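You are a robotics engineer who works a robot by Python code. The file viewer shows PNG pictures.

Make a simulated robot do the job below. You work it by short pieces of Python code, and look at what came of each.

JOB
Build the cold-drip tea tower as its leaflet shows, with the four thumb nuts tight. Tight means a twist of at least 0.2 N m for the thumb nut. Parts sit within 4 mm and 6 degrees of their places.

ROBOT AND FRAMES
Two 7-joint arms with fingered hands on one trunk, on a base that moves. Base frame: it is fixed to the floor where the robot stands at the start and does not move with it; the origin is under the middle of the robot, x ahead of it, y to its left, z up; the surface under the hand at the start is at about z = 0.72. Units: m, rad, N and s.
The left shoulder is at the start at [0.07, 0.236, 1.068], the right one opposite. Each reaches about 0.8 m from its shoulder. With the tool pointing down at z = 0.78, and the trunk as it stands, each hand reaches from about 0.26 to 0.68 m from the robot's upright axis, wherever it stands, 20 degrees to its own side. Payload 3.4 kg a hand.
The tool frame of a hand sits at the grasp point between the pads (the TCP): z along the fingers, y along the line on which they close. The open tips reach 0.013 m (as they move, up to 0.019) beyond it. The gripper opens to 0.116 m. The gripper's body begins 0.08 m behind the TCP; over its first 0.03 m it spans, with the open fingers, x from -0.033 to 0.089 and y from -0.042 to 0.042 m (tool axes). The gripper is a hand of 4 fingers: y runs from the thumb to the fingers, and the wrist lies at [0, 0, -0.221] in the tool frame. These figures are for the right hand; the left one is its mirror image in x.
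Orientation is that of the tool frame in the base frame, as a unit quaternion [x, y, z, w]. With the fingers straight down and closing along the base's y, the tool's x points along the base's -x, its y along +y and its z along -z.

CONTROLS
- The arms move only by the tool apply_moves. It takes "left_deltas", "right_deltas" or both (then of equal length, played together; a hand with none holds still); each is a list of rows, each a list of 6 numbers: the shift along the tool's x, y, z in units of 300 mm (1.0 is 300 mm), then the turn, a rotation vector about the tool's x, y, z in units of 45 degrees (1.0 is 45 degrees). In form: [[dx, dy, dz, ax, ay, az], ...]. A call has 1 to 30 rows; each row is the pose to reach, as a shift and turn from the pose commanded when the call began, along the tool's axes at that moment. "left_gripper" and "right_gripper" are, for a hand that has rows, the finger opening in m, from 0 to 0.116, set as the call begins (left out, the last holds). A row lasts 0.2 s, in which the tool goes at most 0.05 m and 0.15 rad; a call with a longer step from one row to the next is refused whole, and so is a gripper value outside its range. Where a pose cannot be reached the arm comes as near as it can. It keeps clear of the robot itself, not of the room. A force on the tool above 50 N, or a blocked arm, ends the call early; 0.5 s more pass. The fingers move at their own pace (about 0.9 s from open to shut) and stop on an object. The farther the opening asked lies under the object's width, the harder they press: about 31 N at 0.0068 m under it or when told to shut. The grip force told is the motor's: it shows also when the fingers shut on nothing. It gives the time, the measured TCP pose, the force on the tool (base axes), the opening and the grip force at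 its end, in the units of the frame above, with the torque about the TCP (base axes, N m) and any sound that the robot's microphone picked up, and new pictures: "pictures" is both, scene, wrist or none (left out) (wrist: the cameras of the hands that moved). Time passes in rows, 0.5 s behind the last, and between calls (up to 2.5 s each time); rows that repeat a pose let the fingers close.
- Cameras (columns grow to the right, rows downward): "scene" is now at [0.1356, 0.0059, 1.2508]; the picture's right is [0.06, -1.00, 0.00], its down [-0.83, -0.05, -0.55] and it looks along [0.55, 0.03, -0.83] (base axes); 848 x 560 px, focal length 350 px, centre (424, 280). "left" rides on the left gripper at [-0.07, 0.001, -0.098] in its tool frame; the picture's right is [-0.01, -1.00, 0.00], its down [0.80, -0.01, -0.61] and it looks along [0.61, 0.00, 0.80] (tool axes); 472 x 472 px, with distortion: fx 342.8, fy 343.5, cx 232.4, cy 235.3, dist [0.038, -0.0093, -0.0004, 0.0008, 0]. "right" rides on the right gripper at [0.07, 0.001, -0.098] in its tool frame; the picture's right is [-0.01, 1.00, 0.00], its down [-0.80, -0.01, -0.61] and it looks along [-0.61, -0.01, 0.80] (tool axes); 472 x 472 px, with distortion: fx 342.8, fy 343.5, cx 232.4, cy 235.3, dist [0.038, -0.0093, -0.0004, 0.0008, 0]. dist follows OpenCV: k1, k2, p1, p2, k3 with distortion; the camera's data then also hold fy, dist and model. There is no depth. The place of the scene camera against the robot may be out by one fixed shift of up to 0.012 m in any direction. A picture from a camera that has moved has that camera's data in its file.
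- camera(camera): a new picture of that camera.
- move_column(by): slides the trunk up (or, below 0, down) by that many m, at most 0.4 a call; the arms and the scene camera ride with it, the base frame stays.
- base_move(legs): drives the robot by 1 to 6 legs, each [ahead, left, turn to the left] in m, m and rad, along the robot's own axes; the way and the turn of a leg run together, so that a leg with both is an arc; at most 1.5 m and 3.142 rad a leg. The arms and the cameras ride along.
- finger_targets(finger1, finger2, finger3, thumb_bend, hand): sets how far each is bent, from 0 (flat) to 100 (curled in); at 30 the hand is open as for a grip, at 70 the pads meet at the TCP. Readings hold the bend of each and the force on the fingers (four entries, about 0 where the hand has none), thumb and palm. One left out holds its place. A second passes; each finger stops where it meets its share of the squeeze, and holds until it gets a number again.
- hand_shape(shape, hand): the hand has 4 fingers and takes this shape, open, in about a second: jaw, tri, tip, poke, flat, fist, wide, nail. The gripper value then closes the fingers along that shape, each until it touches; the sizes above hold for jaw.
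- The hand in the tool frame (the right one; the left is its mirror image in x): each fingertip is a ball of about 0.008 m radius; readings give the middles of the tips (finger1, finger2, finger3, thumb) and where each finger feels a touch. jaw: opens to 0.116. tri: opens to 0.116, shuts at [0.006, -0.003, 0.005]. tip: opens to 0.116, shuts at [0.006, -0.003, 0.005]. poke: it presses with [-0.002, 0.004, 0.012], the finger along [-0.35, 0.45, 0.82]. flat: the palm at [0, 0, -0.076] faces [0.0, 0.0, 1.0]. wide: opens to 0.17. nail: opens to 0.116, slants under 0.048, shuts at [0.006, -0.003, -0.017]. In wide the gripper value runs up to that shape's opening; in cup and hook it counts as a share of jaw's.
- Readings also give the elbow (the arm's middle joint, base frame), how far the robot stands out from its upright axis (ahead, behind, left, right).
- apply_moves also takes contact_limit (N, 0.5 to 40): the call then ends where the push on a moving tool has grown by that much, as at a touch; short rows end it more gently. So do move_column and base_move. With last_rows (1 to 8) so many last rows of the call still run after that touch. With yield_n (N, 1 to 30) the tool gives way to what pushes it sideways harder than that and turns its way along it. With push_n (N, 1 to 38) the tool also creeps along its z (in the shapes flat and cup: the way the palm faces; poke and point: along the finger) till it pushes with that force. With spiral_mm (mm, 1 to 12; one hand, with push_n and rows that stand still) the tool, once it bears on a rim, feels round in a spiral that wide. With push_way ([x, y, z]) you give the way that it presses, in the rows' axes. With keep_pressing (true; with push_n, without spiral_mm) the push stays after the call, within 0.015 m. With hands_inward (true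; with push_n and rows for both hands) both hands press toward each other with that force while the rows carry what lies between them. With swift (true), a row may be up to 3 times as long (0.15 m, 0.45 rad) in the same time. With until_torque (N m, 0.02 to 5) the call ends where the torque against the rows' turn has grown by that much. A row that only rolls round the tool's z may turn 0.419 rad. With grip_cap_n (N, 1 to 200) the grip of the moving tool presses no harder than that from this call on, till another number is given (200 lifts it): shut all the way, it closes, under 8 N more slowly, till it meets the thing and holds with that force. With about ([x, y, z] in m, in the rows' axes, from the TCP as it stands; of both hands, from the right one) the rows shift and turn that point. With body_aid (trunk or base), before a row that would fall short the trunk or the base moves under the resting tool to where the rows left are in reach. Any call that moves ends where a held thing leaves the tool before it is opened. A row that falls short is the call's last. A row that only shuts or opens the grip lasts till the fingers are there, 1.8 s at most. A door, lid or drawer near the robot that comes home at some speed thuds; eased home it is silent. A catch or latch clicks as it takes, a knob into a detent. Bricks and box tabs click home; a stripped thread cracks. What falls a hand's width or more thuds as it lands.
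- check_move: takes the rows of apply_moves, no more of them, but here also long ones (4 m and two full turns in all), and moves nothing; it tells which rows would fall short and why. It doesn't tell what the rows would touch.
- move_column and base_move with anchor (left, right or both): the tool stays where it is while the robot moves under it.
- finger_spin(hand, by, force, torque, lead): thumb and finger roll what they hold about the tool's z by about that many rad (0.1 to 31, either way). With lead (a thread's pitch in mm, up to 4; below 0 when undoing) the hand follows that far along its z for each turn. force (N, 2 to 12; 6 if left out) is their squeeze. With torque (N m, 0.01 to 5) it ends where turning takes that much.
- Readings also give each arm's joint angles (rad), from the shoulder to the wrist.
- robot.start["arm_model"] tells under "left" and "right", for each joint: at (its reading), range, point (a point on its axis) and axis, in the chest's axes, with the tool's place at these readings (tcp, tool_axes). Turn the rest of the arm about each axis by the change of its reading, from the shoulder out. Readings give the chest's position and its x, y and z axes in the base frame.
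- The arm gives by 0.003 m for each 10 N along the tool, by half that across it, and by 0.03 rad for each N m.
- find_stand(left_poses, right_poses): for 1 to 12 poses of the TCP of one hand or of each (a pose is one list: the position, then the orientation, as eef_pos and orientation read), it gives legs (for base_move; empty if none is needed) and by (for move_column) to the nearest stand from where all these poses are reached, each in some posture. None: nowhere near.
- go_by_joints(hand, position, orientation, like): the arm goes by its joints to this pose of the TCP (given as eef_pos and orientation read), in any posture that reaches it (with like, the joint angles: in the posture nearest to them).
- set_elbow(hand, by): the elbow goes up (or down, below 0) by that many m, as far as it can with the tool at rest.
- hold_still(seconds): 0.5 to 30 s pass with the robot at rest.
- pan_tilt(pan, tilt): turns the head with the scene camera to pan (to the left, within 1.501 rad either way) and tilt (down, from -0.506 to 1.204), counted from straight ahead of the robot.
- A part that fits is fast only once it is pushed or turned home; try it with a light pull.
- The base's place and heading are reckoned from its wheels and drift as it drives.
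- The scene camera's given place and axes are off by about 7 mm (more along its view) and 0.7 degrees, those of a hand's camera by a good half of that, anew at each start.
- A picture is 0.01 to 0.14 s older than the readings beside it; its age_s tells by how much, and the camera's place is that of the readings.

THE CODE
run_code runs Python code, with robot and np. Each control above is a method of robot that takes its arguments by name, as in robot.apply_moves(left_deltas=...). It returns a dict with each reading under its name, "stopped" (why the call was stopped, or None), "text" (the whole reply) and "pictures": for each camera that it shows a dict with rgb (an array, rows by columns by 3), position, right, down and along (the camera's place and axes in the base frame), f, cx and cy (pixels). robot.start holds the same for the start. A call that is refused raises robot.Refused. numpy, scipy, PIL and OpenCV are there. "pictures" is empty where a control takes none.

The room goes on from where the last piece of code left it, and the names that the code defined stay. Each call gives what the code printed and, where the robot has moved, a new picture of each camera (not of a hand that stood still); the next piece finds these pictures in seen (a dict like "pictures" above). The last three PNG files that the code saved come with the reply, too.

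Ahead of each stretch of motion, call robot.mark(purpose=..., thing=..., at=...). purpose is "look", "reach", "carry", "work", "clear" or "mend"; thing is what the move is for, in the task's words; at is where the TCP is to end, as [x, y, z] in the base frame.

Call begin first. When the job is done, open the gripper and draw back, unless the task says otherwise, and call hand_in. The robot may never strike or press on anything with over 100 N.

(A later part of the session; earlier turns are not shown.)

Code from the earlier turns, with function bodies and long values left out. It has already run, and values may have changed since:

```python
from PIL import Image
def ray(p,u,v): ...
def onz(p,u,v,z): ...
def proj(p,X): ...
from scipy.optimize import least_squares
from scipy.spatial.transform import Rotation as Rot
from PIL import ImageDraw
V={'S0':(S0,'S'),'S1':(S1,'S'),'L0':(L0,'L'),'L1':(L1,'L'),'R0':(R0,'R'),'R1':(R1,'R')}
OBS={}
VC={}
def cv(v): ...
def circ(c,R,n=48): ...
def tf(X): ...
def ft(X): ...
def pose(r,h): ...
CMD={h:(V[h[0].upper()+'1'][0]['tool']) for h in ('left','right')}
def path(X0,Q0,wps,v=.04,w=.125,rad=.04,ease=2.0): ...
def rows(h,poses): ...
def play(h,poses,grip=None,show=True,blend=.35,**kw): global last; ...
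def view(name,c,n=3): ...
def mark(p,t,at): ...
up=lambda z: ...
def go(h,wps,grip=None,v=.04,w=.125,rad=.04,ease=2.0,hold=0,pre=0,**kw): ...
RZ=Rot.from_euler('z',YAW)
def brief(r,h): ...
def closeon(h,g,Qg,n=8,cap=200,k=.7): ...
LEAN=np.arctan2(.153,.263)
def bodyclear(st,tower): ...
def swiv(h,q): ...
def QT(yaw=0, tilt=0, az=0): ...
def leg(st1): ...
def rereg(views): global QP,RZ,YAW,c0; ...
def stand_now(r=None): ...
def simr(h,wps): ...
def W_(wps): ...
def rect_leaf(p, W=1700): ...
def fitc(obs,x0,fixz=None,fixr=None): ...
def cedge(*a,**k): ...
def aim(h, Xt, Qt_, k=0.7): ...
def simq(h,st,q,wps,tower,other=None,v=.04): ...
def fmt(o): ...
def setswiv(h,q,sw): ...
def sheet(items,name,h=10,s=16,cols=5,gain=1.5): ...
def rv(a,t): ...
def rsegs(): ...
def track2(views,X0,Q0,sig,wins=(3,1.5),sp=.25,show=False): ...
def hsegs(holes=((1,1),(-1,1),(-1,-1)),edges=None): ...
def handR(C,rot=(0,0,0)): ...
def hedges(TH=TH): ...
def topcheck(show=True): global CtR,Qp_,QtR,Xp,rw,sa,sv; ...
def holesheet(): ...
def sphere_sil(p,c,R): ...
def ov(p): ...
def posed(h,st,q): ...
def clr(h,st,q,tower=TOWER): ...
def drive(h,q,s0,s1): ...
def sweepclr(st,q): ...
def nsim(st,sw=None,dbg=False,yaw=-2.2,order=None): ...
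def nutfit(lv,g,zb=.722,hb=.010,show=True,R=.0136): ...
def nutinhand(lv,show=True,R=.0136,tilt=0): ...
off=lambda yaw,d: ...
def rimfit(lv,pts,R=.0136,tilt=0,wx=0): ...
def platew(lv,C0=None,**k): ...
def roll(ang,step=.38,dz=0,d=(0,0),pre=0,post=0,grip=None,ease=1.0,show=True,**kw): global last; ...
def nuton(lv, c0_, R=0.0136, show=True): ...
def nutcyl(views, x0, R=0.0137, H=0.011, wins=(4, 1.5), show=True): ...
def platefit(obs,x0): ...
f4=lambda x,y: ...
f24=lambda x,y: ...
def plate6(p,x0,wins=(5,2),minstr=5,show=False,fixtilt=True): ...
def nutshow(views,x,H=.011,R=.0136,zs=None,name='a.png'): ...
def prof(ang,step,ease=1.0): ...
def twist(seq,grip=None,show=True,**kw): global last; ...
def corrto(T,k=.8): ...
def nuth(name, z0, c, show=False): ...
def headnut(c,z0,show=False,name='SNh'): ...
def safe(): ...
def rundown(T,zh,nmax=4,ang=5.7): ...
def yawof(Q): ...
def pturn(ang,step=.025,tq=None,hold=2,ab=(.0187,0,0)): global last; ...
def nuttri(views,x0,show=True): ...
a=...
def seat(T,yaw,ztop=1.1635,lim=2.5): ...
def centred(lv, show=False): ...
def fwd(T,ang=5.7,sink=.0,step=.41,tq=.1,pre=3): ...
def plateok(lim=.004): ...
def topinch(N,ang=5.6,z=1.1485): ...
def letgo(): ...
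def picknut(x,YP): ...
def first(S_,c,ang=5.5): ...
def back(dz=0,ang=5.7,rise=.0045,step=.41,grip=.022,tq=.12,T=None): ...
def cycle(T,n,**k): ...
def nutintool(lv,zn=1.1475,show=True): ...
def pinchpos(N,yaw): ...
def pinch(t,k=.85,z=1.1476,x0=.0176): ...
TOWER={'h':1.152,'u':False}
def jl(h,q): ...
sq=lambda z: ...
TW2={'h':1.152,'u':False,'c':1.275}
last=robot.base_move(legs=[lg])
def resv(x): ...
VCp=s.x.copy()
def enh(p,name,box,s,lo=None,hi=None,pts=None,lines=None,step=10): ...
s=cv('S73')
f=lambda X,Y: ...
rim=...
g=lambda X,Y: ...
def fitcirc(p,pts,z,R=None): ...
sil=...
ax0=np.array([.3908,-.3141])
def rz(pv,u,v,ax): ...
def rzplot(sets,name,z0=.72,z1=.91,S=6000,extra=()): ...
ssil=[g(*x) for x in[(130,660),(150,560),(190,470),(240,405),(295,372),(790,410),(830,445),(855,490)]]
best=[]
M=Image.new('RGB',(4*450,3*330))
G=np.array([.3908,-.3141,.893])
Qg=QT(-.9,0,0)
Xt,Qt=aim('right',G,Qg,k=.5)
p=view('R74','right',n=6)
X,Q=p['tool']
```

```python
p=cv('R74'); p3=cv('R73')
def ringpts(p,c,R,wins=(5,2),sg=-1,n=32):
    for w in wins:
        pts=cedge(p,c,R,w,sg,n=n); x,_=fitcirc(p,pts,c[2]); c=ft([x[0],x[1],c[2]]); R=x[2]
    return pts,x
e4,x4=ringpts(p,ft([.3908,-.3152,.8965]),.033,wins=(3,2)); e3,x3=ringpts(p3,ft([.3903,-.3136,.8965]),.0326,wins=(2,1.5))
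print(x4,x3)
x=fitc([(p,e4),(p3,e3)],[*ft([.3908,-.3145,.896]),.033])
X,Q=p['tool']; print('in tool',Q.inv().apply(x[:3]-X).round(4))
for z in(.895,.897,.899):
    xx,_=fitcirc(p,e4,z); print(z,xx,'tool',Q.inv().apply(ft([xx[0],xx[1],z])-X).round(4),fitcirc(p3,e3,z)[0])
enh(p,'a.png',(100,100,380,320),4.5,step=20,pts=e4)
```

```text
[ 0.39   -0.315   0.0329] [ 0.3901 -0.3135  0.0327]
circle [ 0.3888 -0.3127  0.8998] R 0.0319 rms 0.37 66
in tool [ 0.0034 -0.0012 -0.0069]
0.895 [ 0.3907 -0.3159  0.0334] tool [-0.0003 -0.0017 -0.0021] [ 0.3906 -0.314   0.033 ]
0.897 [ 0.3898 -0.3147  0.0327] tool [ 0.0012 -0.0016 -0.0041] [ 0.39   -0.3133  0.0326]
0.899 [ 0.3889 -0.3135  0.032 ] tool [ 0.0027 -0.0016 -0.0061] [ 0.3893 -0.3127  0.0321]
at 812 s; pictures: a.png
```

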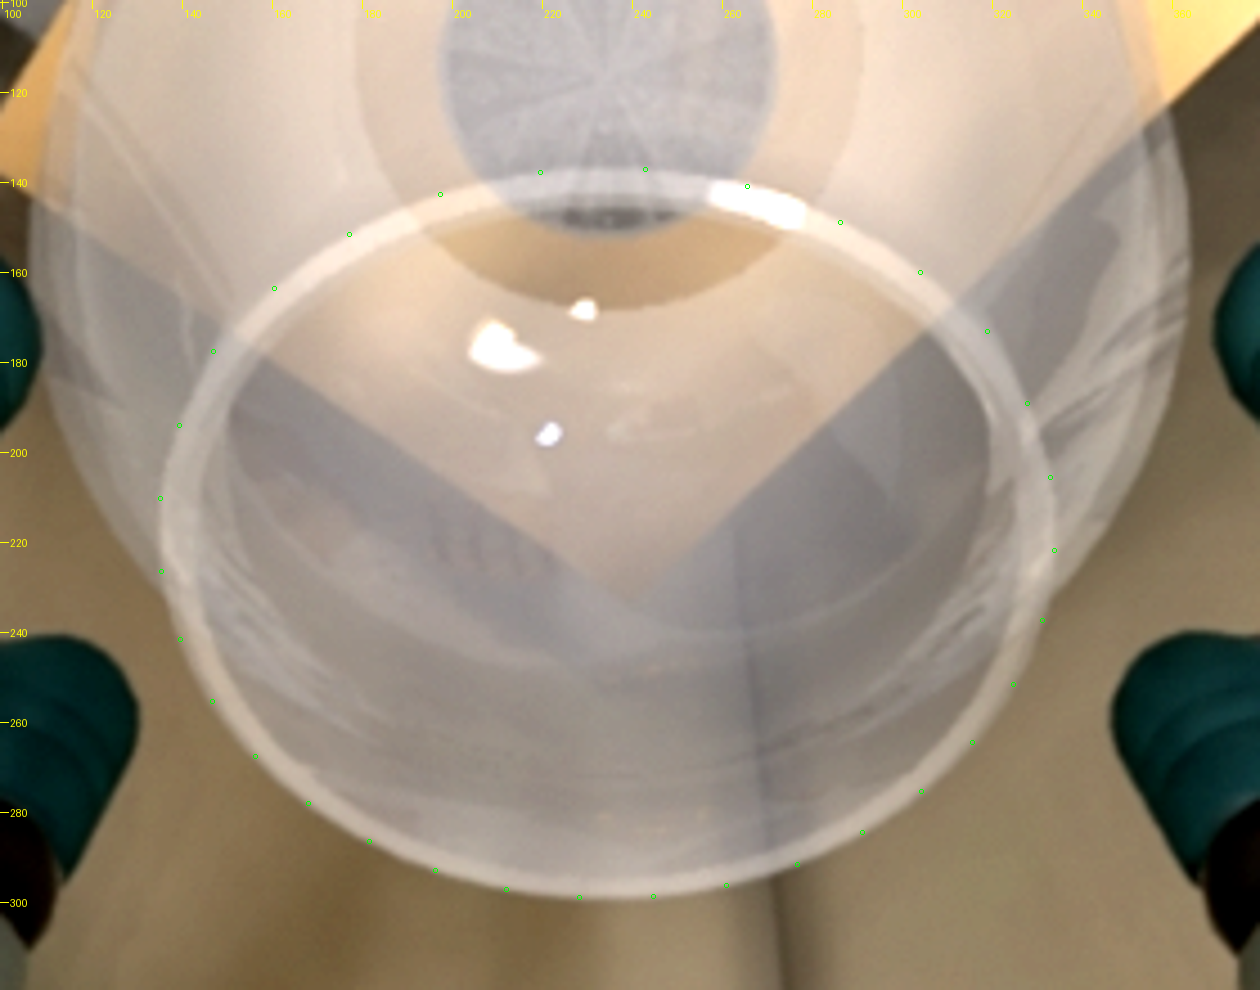

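```python
G=np.array([.3893,-.3142,.8945])
r=closeon('right',ft(G),RZ*Qg,n=10,cap=15,k=.8)
print(r['right_fingertips'],r['right_touch'],r['right_grip_force'])
p=view('R75','right',n=6); X,Q=p['tool']
e5,x5=ringpts(p,ft([.389,-.3138,.8985]),.0322,wins=(3,2)); print(x5,'tool',Q.inv().apply(ft([x5[0],x5[1],.8985])-X).round(4))
enh(p,'a.png',(60,0,420,380),3.0,step=20,lines=[proj(p,circ(ft([.389,-.3138,.8985]),.0322))])
```

```text
right t 814.5 tab [ 0.3897 -0.3138  0.8935] lean [-0.003 -0.001] yaw -0.904 F [-0.1, -0.5, -0.2] T [0.02, -0.04, 0.06] gap 0.0483 ff [12.8, 14.0, 11.8, 0.0, 14.1, 0.1]
   q [1.082, 0.337, 0.016, 0.45, 0.141, -1.555, -0.773] elbow(tab) [ 0.085 -0.278  1.153] chest [0.0889, 0.0252, 1.2446]
   | right_touch: [[0.016, 0.0272, 0.0047], [-0.0162, 0.028, 0.0038], [-0.0158, -0.0282, 0.0047], [0.0167, -0.027, 0.0036]]
[[0.0191, 0.031, 0.0055], [-0.0186, 0.0322, 0.0042], [-0.0192, -0.0341, 0.0045], [0.0184, -0.0323, 0.0041]] [[0.016, 0.0272, 0.0047], [-0.0162, 0.028, 0.0038], [-0.0158, -0.0282, 0.0047], [0.0167, -0.027, 0.0036]] 14.8
[ 0.3895 -0.3131  0.0321] tool [ 0.0006 -0.0004 -0.0049]
at 815 s; pictures: scene, right, a.png
```

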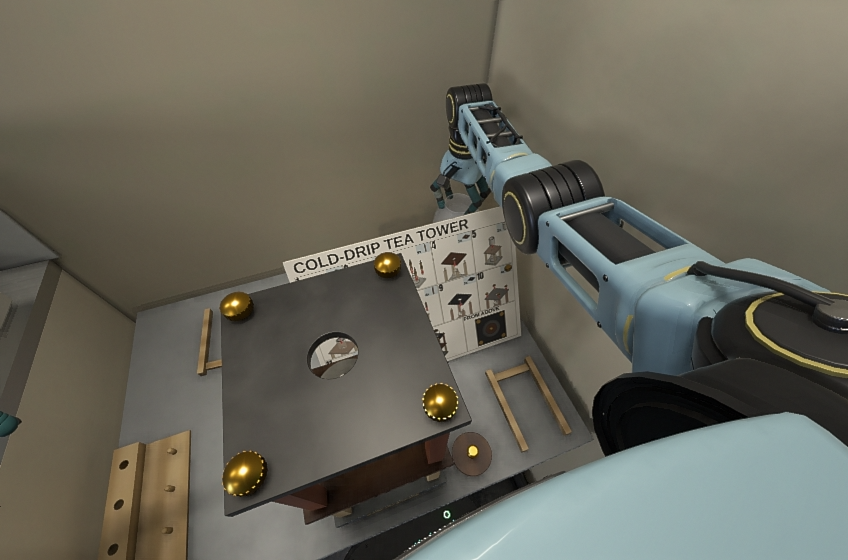

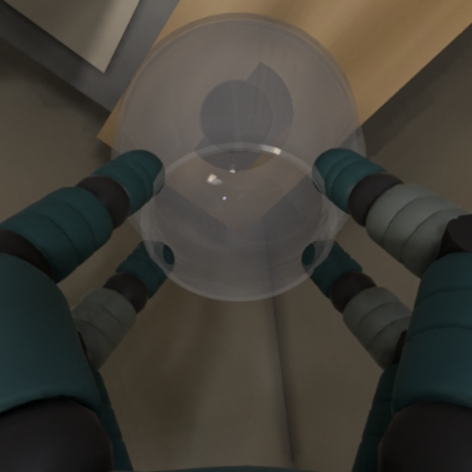

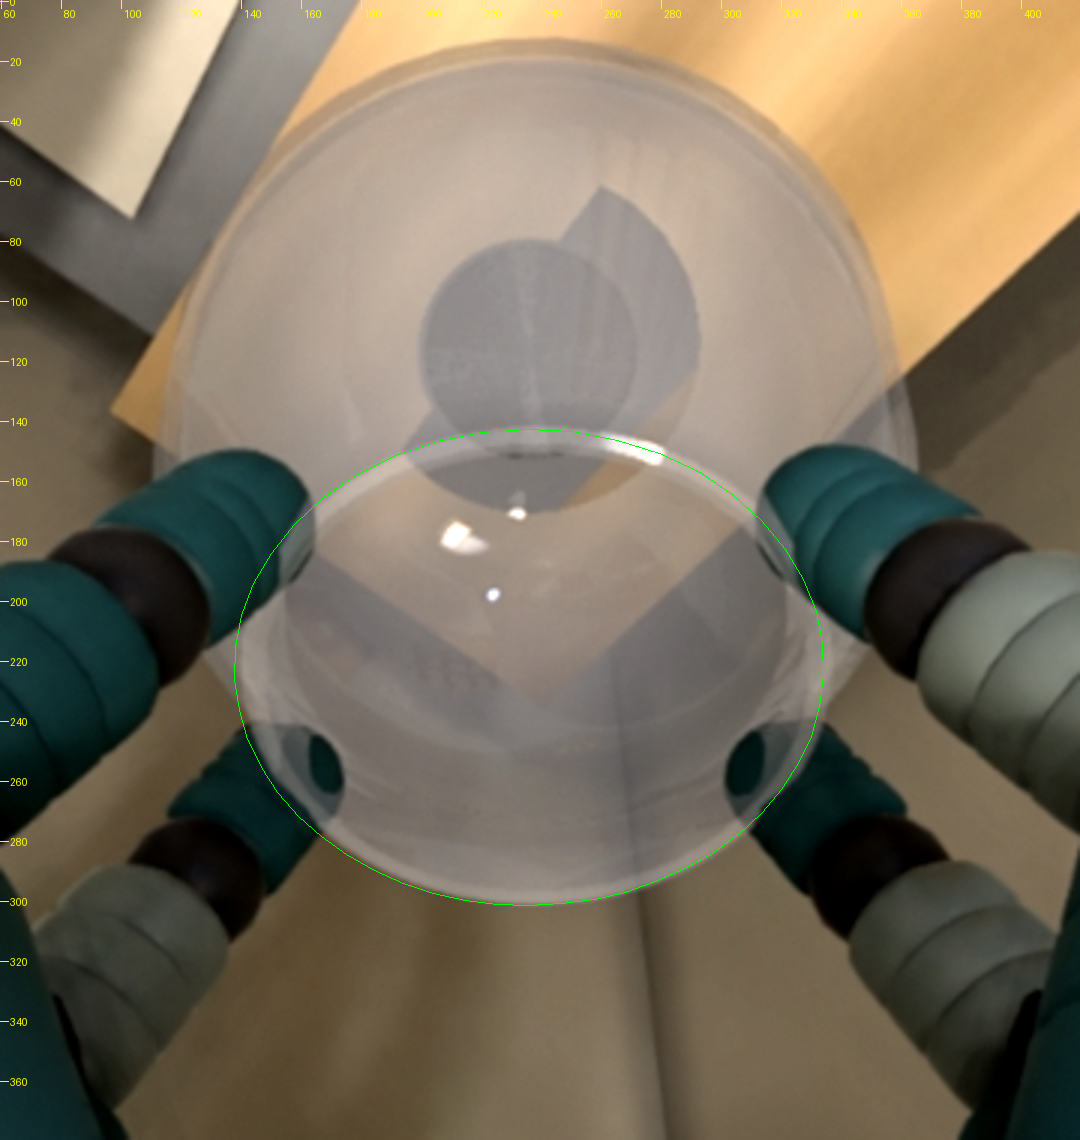

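```python
X,Q=CMD['right']
mark('carry','glass globe',ft([0,-.0014,1.25]))
ps=[(X+up(.002),Q),(X+up(.006),Q),(X+up(.013),Q)]+path(X+up(.013),Q,[(X+up(.06),Q),(X+up(.10)+RZ.apply([-.008,.008,0]),Q)],v=.016,ease=1,rad=.02)
print(len(ps),robot.check_move(right_deltas=rows('right',ps))['text'][:100])
r=play('right',ps)
print(r['right_fingertips'],r['right_touch'])
p=view('R76','right',n=4); X,Q=p['tool']
e5,x5=ringpts(p,X+Q.apply([.0006,-.0004,-.0049]),.0322,wins=(3,2)); print(x5,'tool',Q.inv().apply(ft([x5[0],x5[1],X[2]+.0049])-X).round(4))
ok=not r['stopped'] and min(np.array(r['right_finger forces'])[[0,1,2,4]])>7 and abs(x5[2]-.0321)<.0012
print('ok',ok)
if ok:
    last=r=robot.move_column(by=.18); brief(r,'right')
    for h in('left','right'): CMD[h]=pose(last,h)
s=view('S76','scene',n=6); VC['S76']=VCp; s=cv('S76'); X,Q=pose(last,'right')
u,v=proj(s,X-up(.07))[0]; enh(s,'a.png',(int(u)-55,int(v)-55,int(u)+55,int(v)+55),9,step=10)
p=view('R77','right',n=4); enh(p,'b.png',(60,0,420,380),3.0,step=20)
```

```text
10 every row is in reach
right fingertips at the last pose, as now bent (base frame): [[0.721, -0.322, 
right t 817.0 tab [ 0.3817 -0.3056  0.993 ] lean [-0.001 -0.002] yaw -0.904 F [0.2, -0.4, -3.2] T [-0.02, -0.02, -0.02] gap 0.0484 ff [12.8, 14.4, 11.9, 0.0, 14.4, 0.1]
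   q [1.052, 0.351, 0.026, 0.834, 0.155, -1.908, -0.731] elbow(tab) [ 0.082 -0.284  1.143] chest [0.0893, 0.025, 1.2446]
   | right_touch: [[0.0164, 0.0273, 0.0051], [-0.0161, 0.0276, 0.0038], [-0.0158, -0.0292, 0.0056], [0.0173, -0.0276, 0.0045]]
[[0.0191, 0.031, 0.0055], [-0.0186, 0.0322, 0.0042], [-0.0192, -0.0341, 0.0045], [0.0184, -0.0323, 0.0041]] [[0.0164, 0.0273, 0.0051], [-0.0161, 0.0276, 0.0038], [-0.0158, -0.0292, 0.0056], [0.0173, -0.0276, 0.0045]]
[ 0.3805 -0.3055  0.0321] tool [ 0.0007 -0.0004 -0.0049]
ok True
right t 820.2 tab [ 0.3817 -0.3054  1.1726] lean [-0.003 -0.001] yaw -0.904 F [0.1, -1.4, -2.6] T [0.03, 0.0, 0.02] gap 0.0485 ff [12.9, 14.8, 12.7, 0.1, 14.9, 0.0]
   q [1.054, 0.34, 0.054, 0.838, 0.124, -1.916, -0.744] elbow(tab) [ 0.083 -0.28   1.321] chest [0.0905, 0.0246, 1.423]
   | right_touch: [[0.0165, 0.0276, 0.005], [-0.0157, 0.0274, 0.0045], [-0.0162, -0.0289, 0.0049], [0.0161, -0.0269, 0.0037]]
at 820 s; pictures: scene, right, left, a.png, b.png
```

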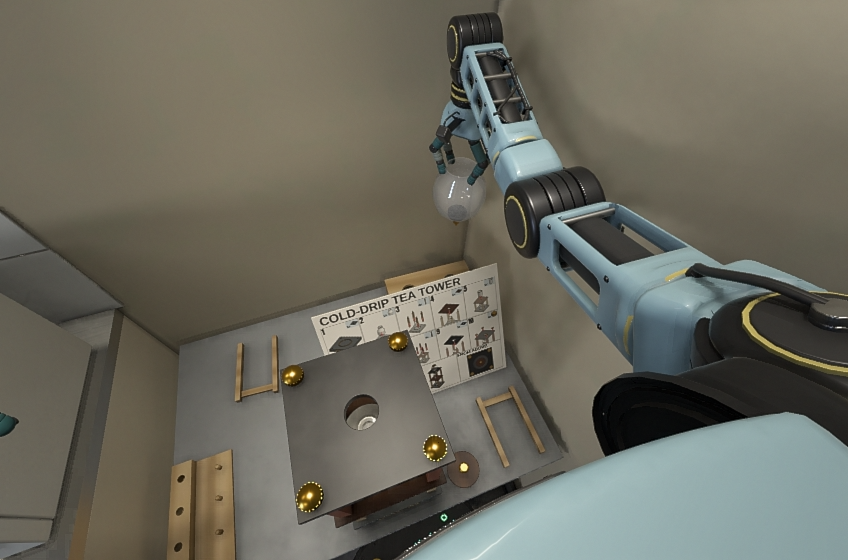

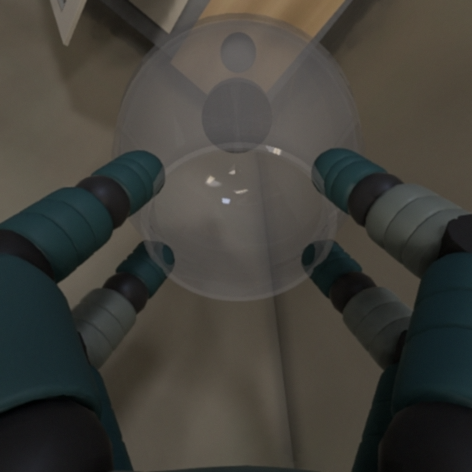

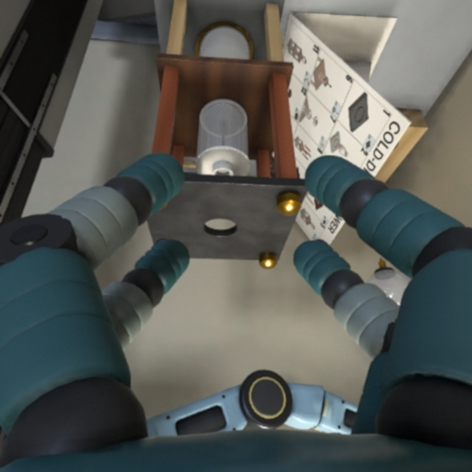

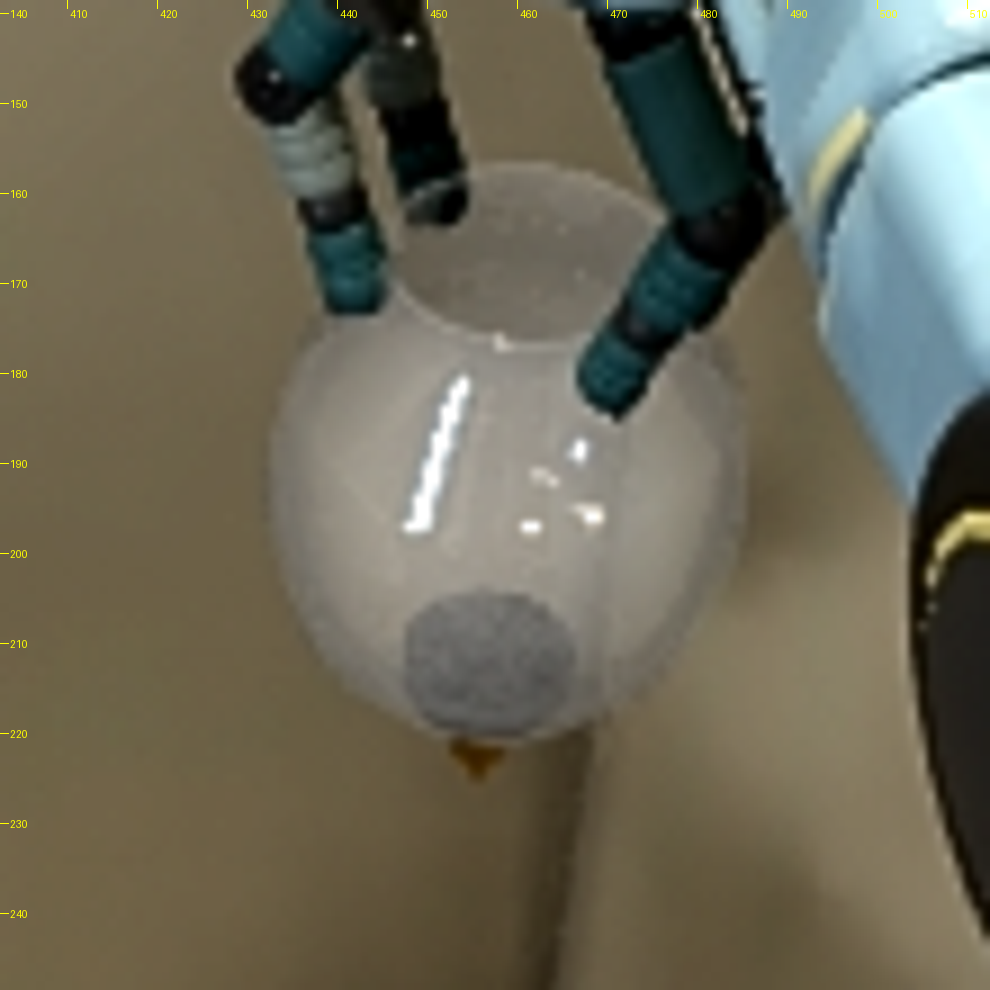

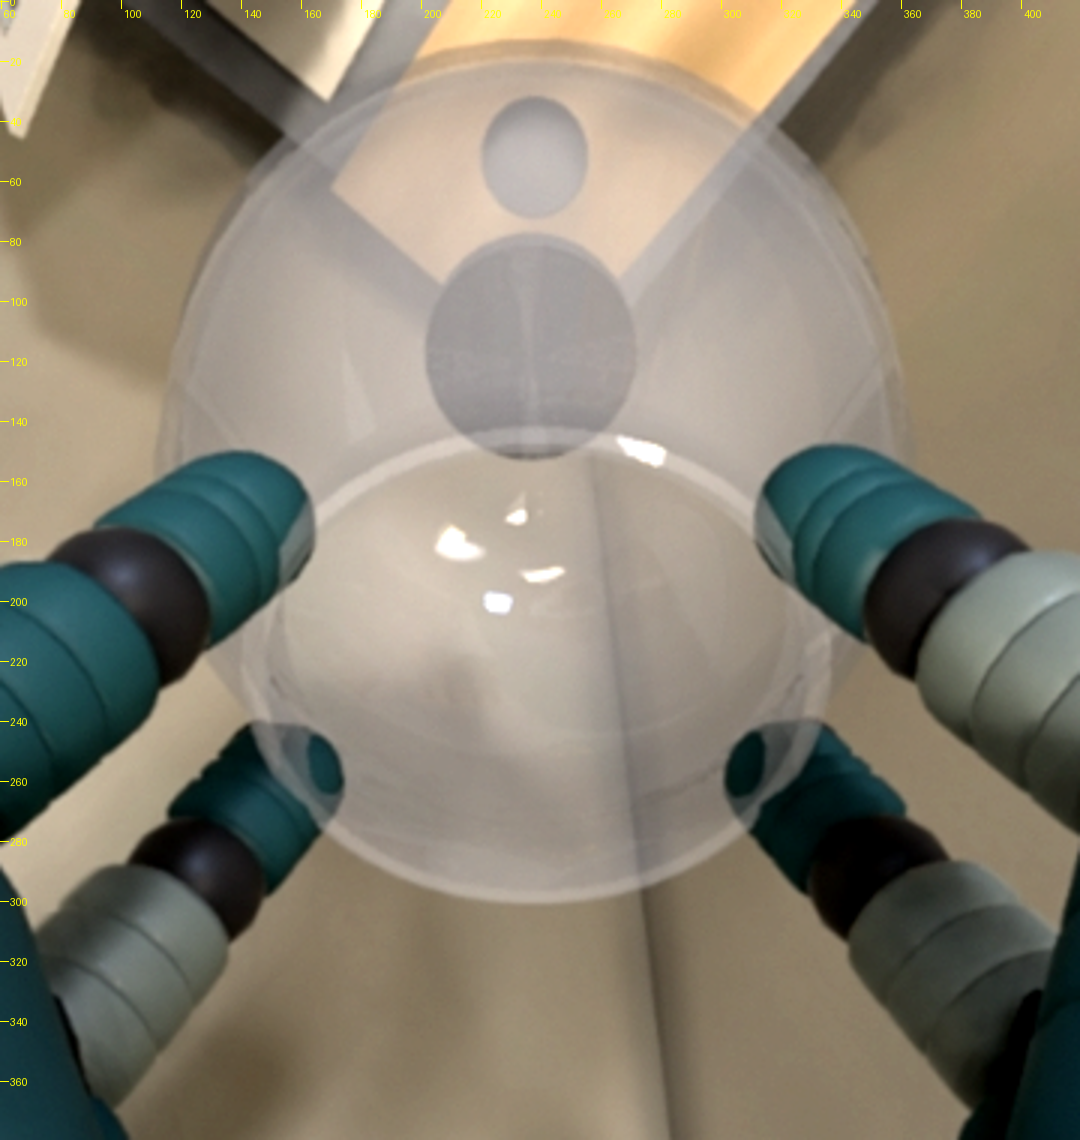

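```python
l=view('L77','left',n=6); enh(l,'a.png',(355,240,425,320),12,step=10)
s=cv('S76'); p=cv('R77'); X,Q=p['tool']
f9=lambda X_,Y_,u0,v0:(u0+X_/9-.5,v0+Y_/9-.5)
u,v=proj(s,pose(last,'right')[0]-up(.07))[0]; u0,v0=int(u)-55,int(v)-55
def zaxis(pv,uv,axb):
    o,d=ray(pv,*uv); t=((axb[:2]-o[:2])@d[:2])/(d[:2]@d[:2]); P=o+d*t; return P[2],np.linalg.norm(P[:2]-axb[:2])
rimc=X+Q.apply([.0006,-.0004,-.0049]); print('TCP',tf(X))
for n,xy in dict(rim=(532,254),collar=(490,665),tip=(478,780),cone=(477,748)).items(): print(n,np.round(zaxis(s,f9(*xy,u0,v0),rimc),4))
# collar outline in the wrist picture, for several depths below the TCP
for dz in(.105,.112,.118,.124,.130):
    c=X+Q.apply([0,0,dz]); pts=cedge(p,c,.0216,4,1,n=24); xx,rs=fitcirc(p,pts,c[2]); print(dz,xx,'tool',Q.inv().apply(ft([xx[0],xx[1],c[2]])-X).round(4),rs.round(1)[::2])
enh(p,'b.png',(190,65,285,165),10,step=10,pts=pts)
```

```text
TCP [ 0.3814 -0.305   1.1729]
rim [1.1743 0.0009]
collar [1.0523 0.0008]
tip [1.0117 0.0006]
cone [1.0232 0.0004]
0.105 [ 0.3798 -0.3035  0.0208] tool [0.0021 0.     0.105 ] [ 0.  -0.2 -0.5  0.5 -0.6  1.  -0.4 -0.3 -0.1  0.   0.3  0.2]
0.112 [ 0.3811 -0.3049  0.0218] tool [0.0002 0.0002 0.112 ] [ 0.1 -0.3 -0.9  0.2  0.8  0.6 -0.7 -0.6 -0.2  0.1  0.5  0.4]
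0.118 [ 0.3823 -0.3064  0.0224] tool [-0.0017  0.0002  0.118 ] [ 0.  -0.3 -0.9  0.3  0.7  0.6 -0.4 -0.7 -0.3  0.2  0.4  0.4]
0.124 [ 0.3821 -0.3057  0.0215] tool [-0.0011  0.0005  0.124 ] [ 2.1  0.8 -0.7 -0.5 -0.3 -0.2 -0.2  0.4  2.2 -3.  -2.6 -1.1]
0.13 [ 0.3817 -0.3071  0.0212] tool [-0.0019 -0.0006  0.13  ] [-3.   2.5  0.6  0.1 -0.1 -0.4 -0.8 -0.4  1.9  0.6 -0.9  1.6]
at 820 s; pictures: a.png, b.png
```

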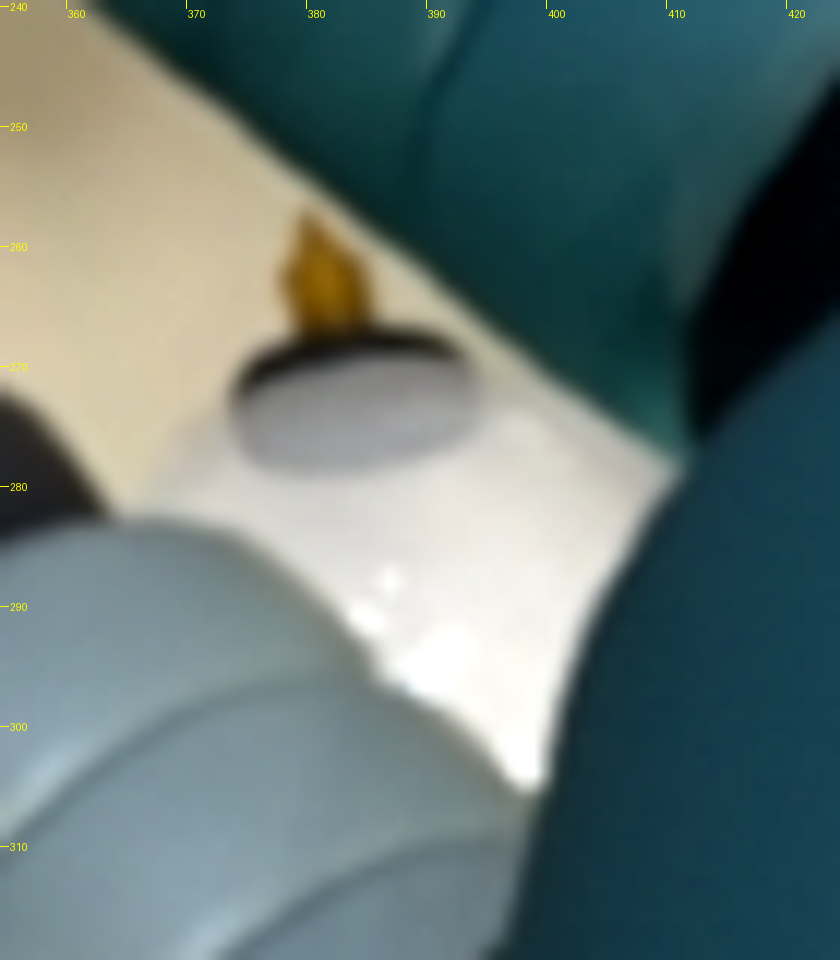

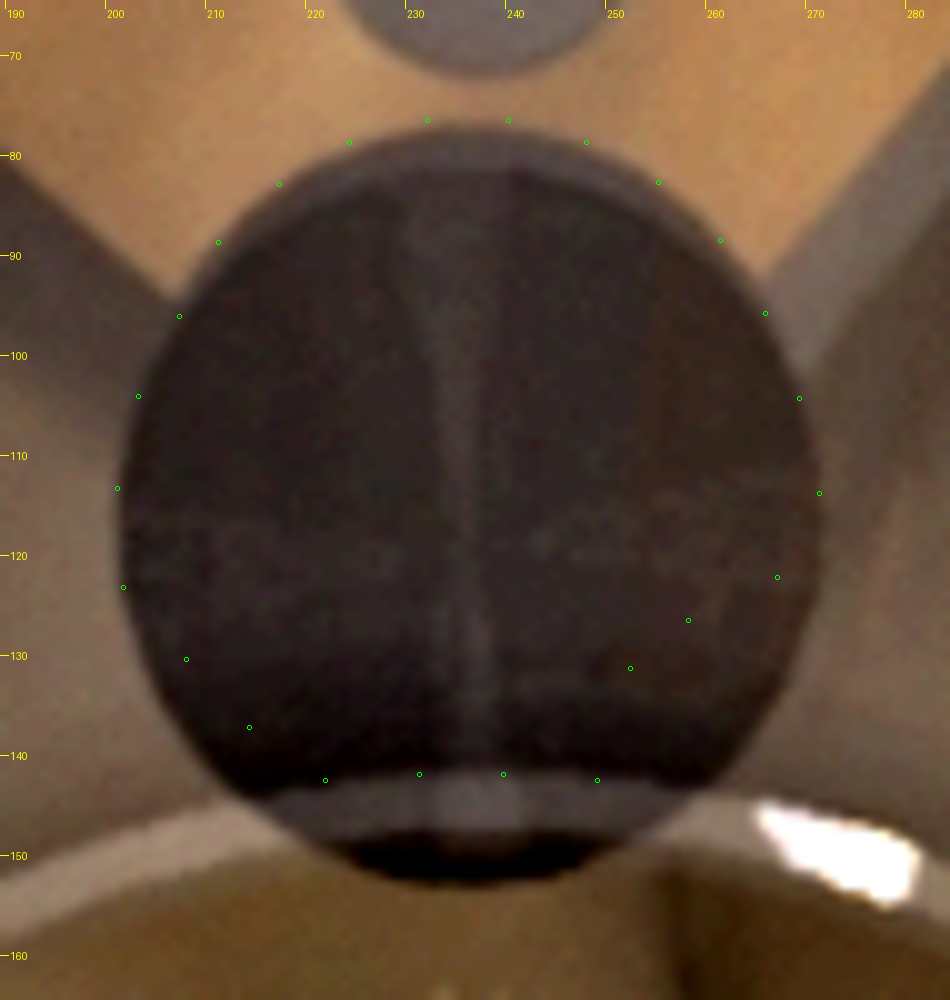

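```python
stC2=stand_now(); qR=np.array(last['right_joint angles']); qL=np.array(last['left_joint angles'])
print(stC2)
def drivearc(s0,s1,n=8):
    a,b,th,z=s0; d=np.array([s1[0]-a,s1[1]-b,0]); dt=s1[2]-th; v=Rot.from_euler('z',-th-dt/2).apply(d)/np.sinc(dt/2/np.pi)
    return [(*(np.array([a,b,0])+Rot.from_euler('z',th+dt*t/2).apply(v*t)*np.sinc(dt*t/2/np.pi))[:2],th+dt*t,z) for t in np.linspace(0,1,n)]
for D in [(-.43,.24,.2),(-.42,.24,.1),(-.41,.25,0),(-.39,.25,-.1),(-.40,.27,.1),(-.44,.22,.1)]:
    sD=(*D,stC2[3]); X,Q,(S,E,W)=posed('right',sD,qR); yw=np.arctan2(*Q.apply([-1,0,0])[[1,0]])
    arc=drivearc(stC2,sD); mn=lambda h,q:{k:round(min(clr(h,s_,q)[k] for s_ in arc),3) for k in('wallR','wallF','tower','micro','leaflet')}
    print(D,'legs %.3f'%min(bodyclear(s_,TOWER)['legs'] for s_ in arc[2:]),'R',mn('right',qR),'Lmicro',mn('left',qL)['micro'],'hand',X.round(3),'S',S.round(3),'Lhand',posed('left',sD,qL)[0].round(3))
    for sw in(0.2,.6):
        q2=setswiv('right',qR,sw); Qp=QT(yw)
        q3,o=simq('right',sD,q2,[(np.array([X[0]-.06,X[1]+.02,1.335]),Qp),(np.array([0,0,1.335]),Qp),(np.array([0,0,1.245]),Qp)],TOWER); print('   sw',sw,fmt(o),q3.round(2),'E',posed('right',sD,q3)[2][1].round(3))
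        for yl in(.8,):
            Ql=QT(yl,.0,1.57)
            q4,o=simq('right',sD,q3,[(np.array([0,0,1.29]),Qp),(np.array([-.09,-.19,1.27]),QT((yw+yl)/2)),(np.array([-.10,-.20,1.0]),Ql),(np.array([-.09,-.18,.80]),Ql),(np.array([-.083,-.169,.755]),Ql)],TW2); print('      lid',yl,fmt(o),q4.round(2),'E',posed('right',sD,q4)[2][1].round(3))
            q5,o=simq('right',sD,q4,[(np.array([-.09,-.18,.80]),Ql),(np.array([-.10,-.20,1.0]),Ql),(np.array([-.09,-.18,1.31]),QT(.4)),(np.array([-.019,0,1.31]),QT(0)),(np.array([-.019,0,1.275]),QT(0))],TW2); print('      back',fmt(o),q5.round(2),'E',posed('right',sD,q5)[2][1].round(3))
```

```text
(np.float64(-0.28264776855078233), np.float64(-0.020193801496155604), np.float64(0.20363569055472774), 1.423)
(-0.43, 0.24, 0.2) legs 0.079 R {'wallR': 0.048, 'wallF': 0.05, 'tower': 0.105, 'micro': 0.502, 'leaflet': 0.153} Lmicro 0.157 hand [ 0.236 -0.049  1.177] S [-0.314  0.021  1.423] Lhand [-0.139  0.539  1.305]
   sw 0.2 err 0.000 jl 0.17  [ 1.96  1.45 -1.83  2.2   1.68 -1.65  0.29] E [-0.203 -0.23   1.44 ]
      lid 0.8 err 0.000 jl 0.03 tower 0.024 [ 0.7   0.91 -2.17  0.98  1.99 -0.22 -2.24] E [-0.168 -0.154  1.27 ]
      back err 0.000 jl 0.08 tower 0.033 [ 1.59  1.48 -1.33  2.25  1.74 -1.77 -0.58] E [-0.209 -0.233  1.431]
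   sw 0.6 err 0.000 jl 0.06  [ 2.6   1.37 -2.51  2.2   1.75 -1.54  0.27] E [-0.207 -0.228  1.471]
      lid 0.8 err 0.000 jl 0.01 tower 0.024 [ 0.7   0.91 -2.17  0.98  2.   -0.22 -2.24] E [-0.167 -0.154  1.27 ]
      back err 0.000 jl 0.08 tower 0.033 [ 1.6   1.48 -1.34  2.25  1.74 -1.77 -0.58] E [-0.209 -0.233  1.431]
(-0.42, 0.24, 0.1) legs 0.072 R {'wallR': 0.048, 'wallF': 0.05, 'tower': 0.085, 'micro': 0.538, 'leaflet': 0.153} Lmicro 0.147 hand [ 0.213 -0.114  1.177] S [-0.327  0.011  1.423] Lhand [-0.1    0.508  1.305]
   sw 0.2 err 0.000 jl 0.21  [ 1.93  1.28 -1.82  2.15  1.71 -1.6   0.4 ] E [-0.201 -0.232  1.454]
      lid 0.8 err 0.000 jl 0.06 tower 0.024 [ 0.79  0.82 -2.24  0.96  1.92 -0.26 -2.18] E [-0.177 -0.16   1.267]
      back err 0.000 jl 0.02 tower 0.033 [ 1.9   1.32 -1.67  2.2   1.77 -1.7  -0.58] E [-0.21  -0.237  1.451]
   sw 0.6 err 0.000 jl 0.11  [ 2.49  1.15 -2.45  2.15  1.85 -1.4   0.35] E [-0.209 -0.221  1.512]
      lid 0.8 err 0.000 jl 0.01 tower 0.024 [ 0.79  0.82 -2.25  0.96  1.93 -0.26 -2.18] E [-0.177 -0.159  1.267]
      back err 0.000 jl 0.02 tower 0.033 [ 1.9   1.32 -1.67  2.2   1.77 -1.7  -0.58] E [-0.21  -0.237  1.452]
(-0.41, 0.25, 0) legs 0.055 R {'wallR': 0.048, 'wallF': 0.05, 'tower': 0.079, 'micro': 0.563, 'leaflet': 0.153} Lmicro 0.132 hand [ 0.185 -0.165  1.177] S [-0.34   0.013  1.423] Lhand [-0.065  0.486  1.305]
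   sw 0.2 err 0.000 jl 0.22  [ 1.91  1.15 -1.81  2.09  1.73 -1.57  0.46] E [-0.209 -0.225  1.463]
      lid 0.8 err 0.000 jl 0.04 tower 0.024 [ 0.81  0.74 -2.23  0.9   1.92 -0.32 -2.25] E [-0.194 -0.155  1.261]
      back err 0.000 jl 0.06 tower 0.033 [ 2.02  1.18 -1.82  2.15  1.81 -1.63 -0.62] E [-0.221 -0.23   1.473]
   sw 0.6 err 0.000 jl 0.16  [ 2.43  1.   -2.4   2.09  1.91 -1.32  0.4 ] E [-0.217 -0.207  1.533]
      lid 0.8 err 0.000 jl 0.00 tower 0.024 [ 0.82  0.74 -2.23  0.9   1.93 -0.32 -2.25] E [-0.194 -0.155  1.262]
      back err 0.000 jl 0.06 tower 0.033 [ 2.04  1.18 -1.84  2.15  1.81 -1.62 -0.62] E [-0.222 -0.23   1.475]
(-0.39, 0.25, -0.1) legs 0.036 R {'wallR': 0.048, 'wallF': 0.05, 'tower': 0.107, 'micro': 0.588, 'leaflet': 0.153} Lmicro 0.125 hand [ 0.161 -0.222  1.177] S [-0.344  0.008  1.423] Lhand [-0.023  0.45   1.305]
   sw 0.2 err 0.000 jl 0.23  [ 1.9   1.02 -1.8   2.08  1.75 -1.54  0.57] E [-0.207 -0.226  1.471]
      lid 0.8 err 0.000 jl 0.19 tower 0.024 [ 0.83  0.68 -2.2   0.9   1.78 -0.37 -2.19] E [-0.204 -0.162  1.258]
      back err 0.000 jl 0.02 tower 0.033 [ 2.18  1.03 -2.    2.13  1.89 -1.5  -0.64] E [-0.226 -0.226  1.507]
   sw 0.6 err 0.000 jl 0.21  [ 2.38  0.86 -2.35  2.08  1.97 -1.26  0.48] E [-0.217 -0.201  1.55 ]
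      lid 0.8 err 0.000 jl 0.00 tower 0.024 [ 0.86  0.67 -2.27  0.9   1.85 -0.34 -2.21] E [-0.199 -0.159  1.26 ]
      back err 0.000 jl 0.03 tower 0.033 [ 2.18  1.03 -1.99  2.13  1.88 -1.51 -0.64] E [-0.226 -0.226  1.507]
(-0.4, 0.27, 0.1) legs 0.045 R {'wallR': 0.048, 'wallF': 0.05, 'tower': 0.103, 'micro': 0.507, 'leaflet': 0.153} Lmicro 0.132 hand [ 0.233 -0.084  1.177] S [-0.307  0.041  1.423] Lhand [-0.08   0.538  1.305]
   sw 0.2 err 0.000 jl 0.17  [ 1.96  1.42 -1.83  2.22  1.69 -1.64  0.33] E [-0.216 -0.218  1.442]
      lid 0.8 err 0.000 jl 0.02 tower 0.024 [ 0.71  0.88 -2.16  0.94  2.04 -0.25 -2.38] E [-0.174 -0.143  1.267]
      back err 0.000 jl 0.06 tower 0.033 [ 1.66  1.46 -1.4   2.27  1.75 -1.76 -0.64] E [-0.223 -0.221  1.433]
   sw 0.6 err 0.000 jl 0.06  [ 2.59  1.34 -2.5   2.22  1.77 -1.52  0.31] E [-0.22  -0.215  1.478]
      lid 0.8 err 0.000 jl 0.00 tower 0.024 [ 0.71  0.88 -2.16  0.94  2.04 -0.25 -2.38] E [-0.174 -0.143  1.267]
      back err 0.000 jl 0.06 tower 0.033 [ 1.66  1.46 -1.41  2.27  1.75 -1.76 -0.64] E [-0.223 -0.221  1.433]
(-0.44, 0.22, 0.1) legs 0.087 R {'wallR': 0.048, 'wallF': 0.05, 'tower': 0.071, 'micro': 0.561, 'leaflet': 0.153} Lmicro 0.163 hand [ 0.193 -0.134  1.177] S [-0.347 -0.009  1.423] Lhand [-0.12   0.488  1.305]
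   sw 0.2 err 0.000 jl 0.22  [ 1.91  1.17 -1.81  2.06  1.72 -1.57  0.42] E [-0.197 -0.236  1.461]
      lid 0.8 err 0.000 jl 0.02 tower 0.024 [ 0.82  0.76 -2.25  0.93  1.9  -0.29 -2.12] E [-0.187 -0.167  1.264]
      back err 0.000 jl 0.01 tower 0.033 [ 2.03  1.2  -1.83  2.12  1.8  -1.63 -0.56] E [-0.208 -0.241  1.471]
   sw 0.6 err 0.000 jl 0.15  [ 2.43  1.03 -2.41  2.06  1.9  -1.33  0.36] E [-0.205 -0.22   1.529]
      lid 0.8 err 0.000 jl 0.03 tower 0.024 [ 0.82  0.76 -2.25  0.93  1.9  -0.29 -2.12] E [-0.187 -0.167  1.264]
      back err 0.000 jl 0.02 tower 0.033 [ 2.02  1.2  -1.82  2.12  1.8  -1.63 -0.56] E [-0.207 -0.241  1.471]
at 820 s; pictures: none, as the robot has not moved
```

```python
stD=(-.425,.24,.15,stC2[3]); lg=leg(stD); print(lg)
mark('carry','glass globe',ft([0,-.0014,1.25]))
last=r=robot.base_move(legs=[lg]); print(r['stopped']); brief(r,'right')
for h in('left','right'): CMD[h]=pose(last,h)
s=view('S78','scene'); VC['S78']=VCp; s=cv('S78'); p=view('R78','right'); l=view('L78','left'); print(stand_now())
sheet([(s,k) for k in('lk','lfTL','lfTR','pFR','pNL','pNR')],'a.png',h=14,s=12,cols=3,gain=1.5)
```

```text
[-0.09437649508280693, 0.28121013564239494, -0.05363569055472775]
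None
right t 823.2 tab [ 0.2254 -0.0833  1.1734] lean [-0.001 -0.002] yaw -0.956 F [-0.5, -0.4, -3.5] T [0.02, 0.01, -0.03] gap 0.0484 ff [13.1, 14.7, 12.7, 0.1, 15.0, 0.0]
   q [1.054, 0.34, 0.054, 0.838, 0.126, -1.916, -0.744] elbow(tab) [-0.07  -0.039  1.319] chest [-0.0109, 0.3004, 1.4232]
   | right_touch: [[0.0164, 0.0272, 0.0052], [-0.0154, 0.0278, 0.004], [-0.0162, -0.0285, 0.0053], [0.0166, -0.0276, 0.0041]]
(np.float64(-0.422758154747404), np.float64(0.23810191987729948), np.float64(0.14930367567776137), 1.4232)
at 823 s; pictures: scene, right, left, t.png, a.png
```

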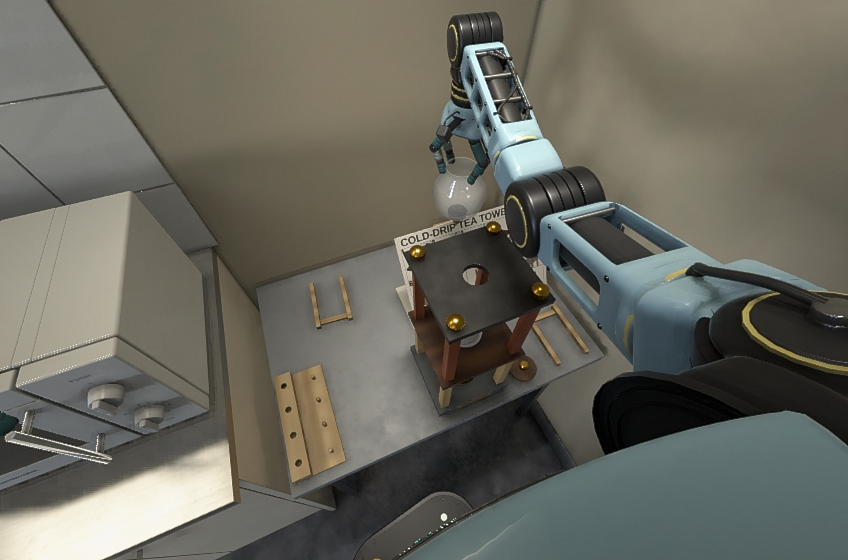

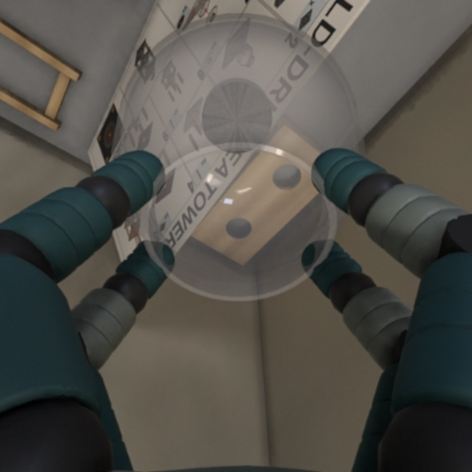

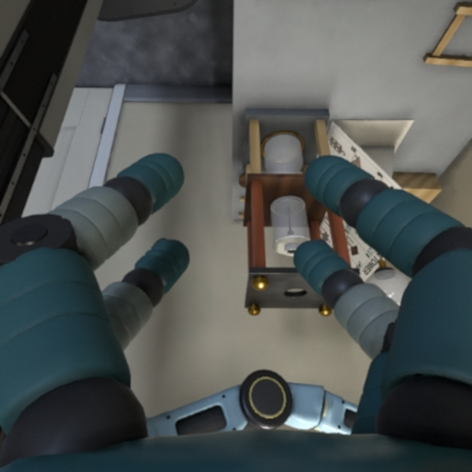

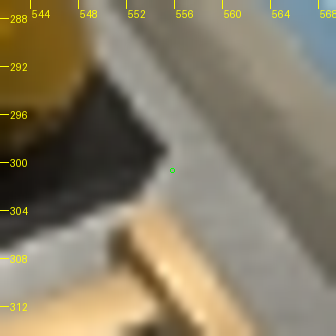

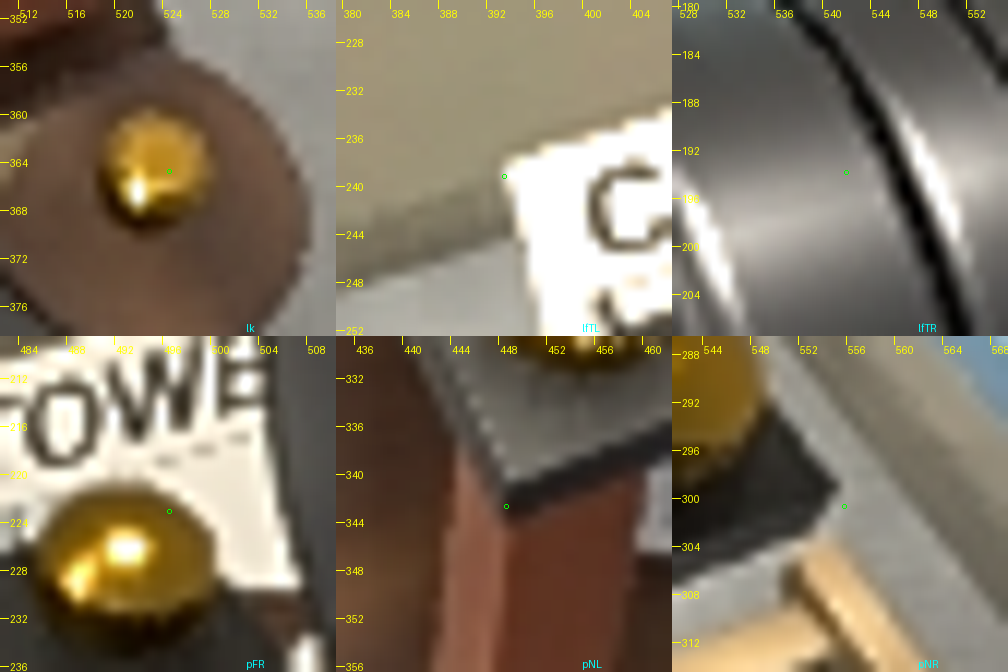

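```python
for k,uv in {'lk':(524.3,363.6),'lfTL':(394.2,237.8),'pNL':(449.6,340.6),'pNR':(555.5,299.0)}.items(): OBS[('S78',k)]=np.array(uv)
rereg(['S78','R78','L78']); print(plate6(cv('S78'),[0,-.0014,1.13,0],wins=(3,1.5)))
qR=np.array(last['right_joint angles']); st=stand_now()
for sw in(0,.3,.6): print(sw,posed('right',st,setswiv('right',qR,sw))[2][1].round(3),setswiv('right',qR,sw).round(2))
last=r=robot.set_elbow(hand='right',by=.18); brief(r,'right'); CMD['right']=pose(r,'right'); print(swiv('right',np.array(r['right_joint angles'])))
X0=tf(CMD['right'][0]); yw=yawof(CMD['right'][1]); Qp=QT(yw)
wps=[(np.array([X0[0]-.03,X0[1]+.012,1.325]),Qp),(np.array([.05,-.02,1.325]),Qp),(np.array([0,-.0014,1.305]),Qp)]
simr('right',wps)
ps=path(*CMD['right'],W_(wps),v=.03,rad=.05)
for x,q in ps: print(tf(x).round(3),end=' ')
print(robot.check_move(right_deltas=rows('right',ps))['text'][:200])
```

```text
drift [ 0.0027 -0.0026 -0.0008] res [ 0.4 -0.1 -0.2  0.3 -0.5 -0.1  0.4 -0.1]
plate6 [-0.     -0.0005  1.1299  0.0041] [16, 10, 20, 12] 17
[-0.     -0.0005  1.1299  0.0041]
0 [-0.082 -0.12   1.412] [ 1.51  0.77 -1.55  0.84  1.55 -1.52 -0.4 ]
0.3 [-0.081 -0.116  1.439] [ 1.69  0.75 -1.94  0.84  1.83 -1.41 -0.41]
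0.6 [-0.078 -0.105  1.462] [ 1.83  0.68 -2.3   0.84  2.11 -1.31 -0.45]
right t 825.6 tab [ 0.2206 -0.0799  1.1738] lean [-0.001 -0.002] yaw -0.956 F [-0.6, -0.1, -4.2] T [0.04, -0.01, 0.01] gap 0.0483 ff [13.0, 15.3, 13.3, 0.0, 15.1, 0.1]
   q [1.658, -0.093, 1.878, 0.841, -1.838, -1.407, -1.178] elbow(tab) [-0.051  0.056  1.438] chest [-0.01, 0.3015, 1.4239]
   | right_touch: [[0.0165, 0.0274, 0.004], [-0.0161, 0.0281, 0.0042], [-0.0163, -0.0293, 0.0038], [0.0155, -0.027, 0.004]]
   | right hand out of reach, approached as far as the arm can: row 1
2.833394104224574
sim err 0.019 jl 0.00 sw 2.12 E [-0.22  0.12  1.66] q [ 2.78 -0.4   2.57  2.07 -2.5  -1.09 -1.28] {}
[ 0.219 -0.079  1.184] [ 0.214 -0.077  1.207] [ 0.209 -0.075  1.234] [ 0.203 -0.073  1.261] [ 0.197 -0.071  1.288] [ 0.183 -0.066  1.311] [ 0.16  -0.057  1.323] [ 0.134 -0.049  1.325] [ 0.108 -0.04   1.325] [ 0.081 -0.031  1.325] [ 0.055 -0.022  1.323] [ 0.03  -0.013  1.317] [ 0.009 -0.005  1.309] [-0.    -0.001  1.305] every row is in reach
right fingertips at the last pose, as now bent (base frame): [[0.393, 0.031, 1.301], [0.411, -0.003, 1.301], [0.353, -0.032, 1.301], [0.336, 0.002, 1.301]]
at 826 s; pictures: scene
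```

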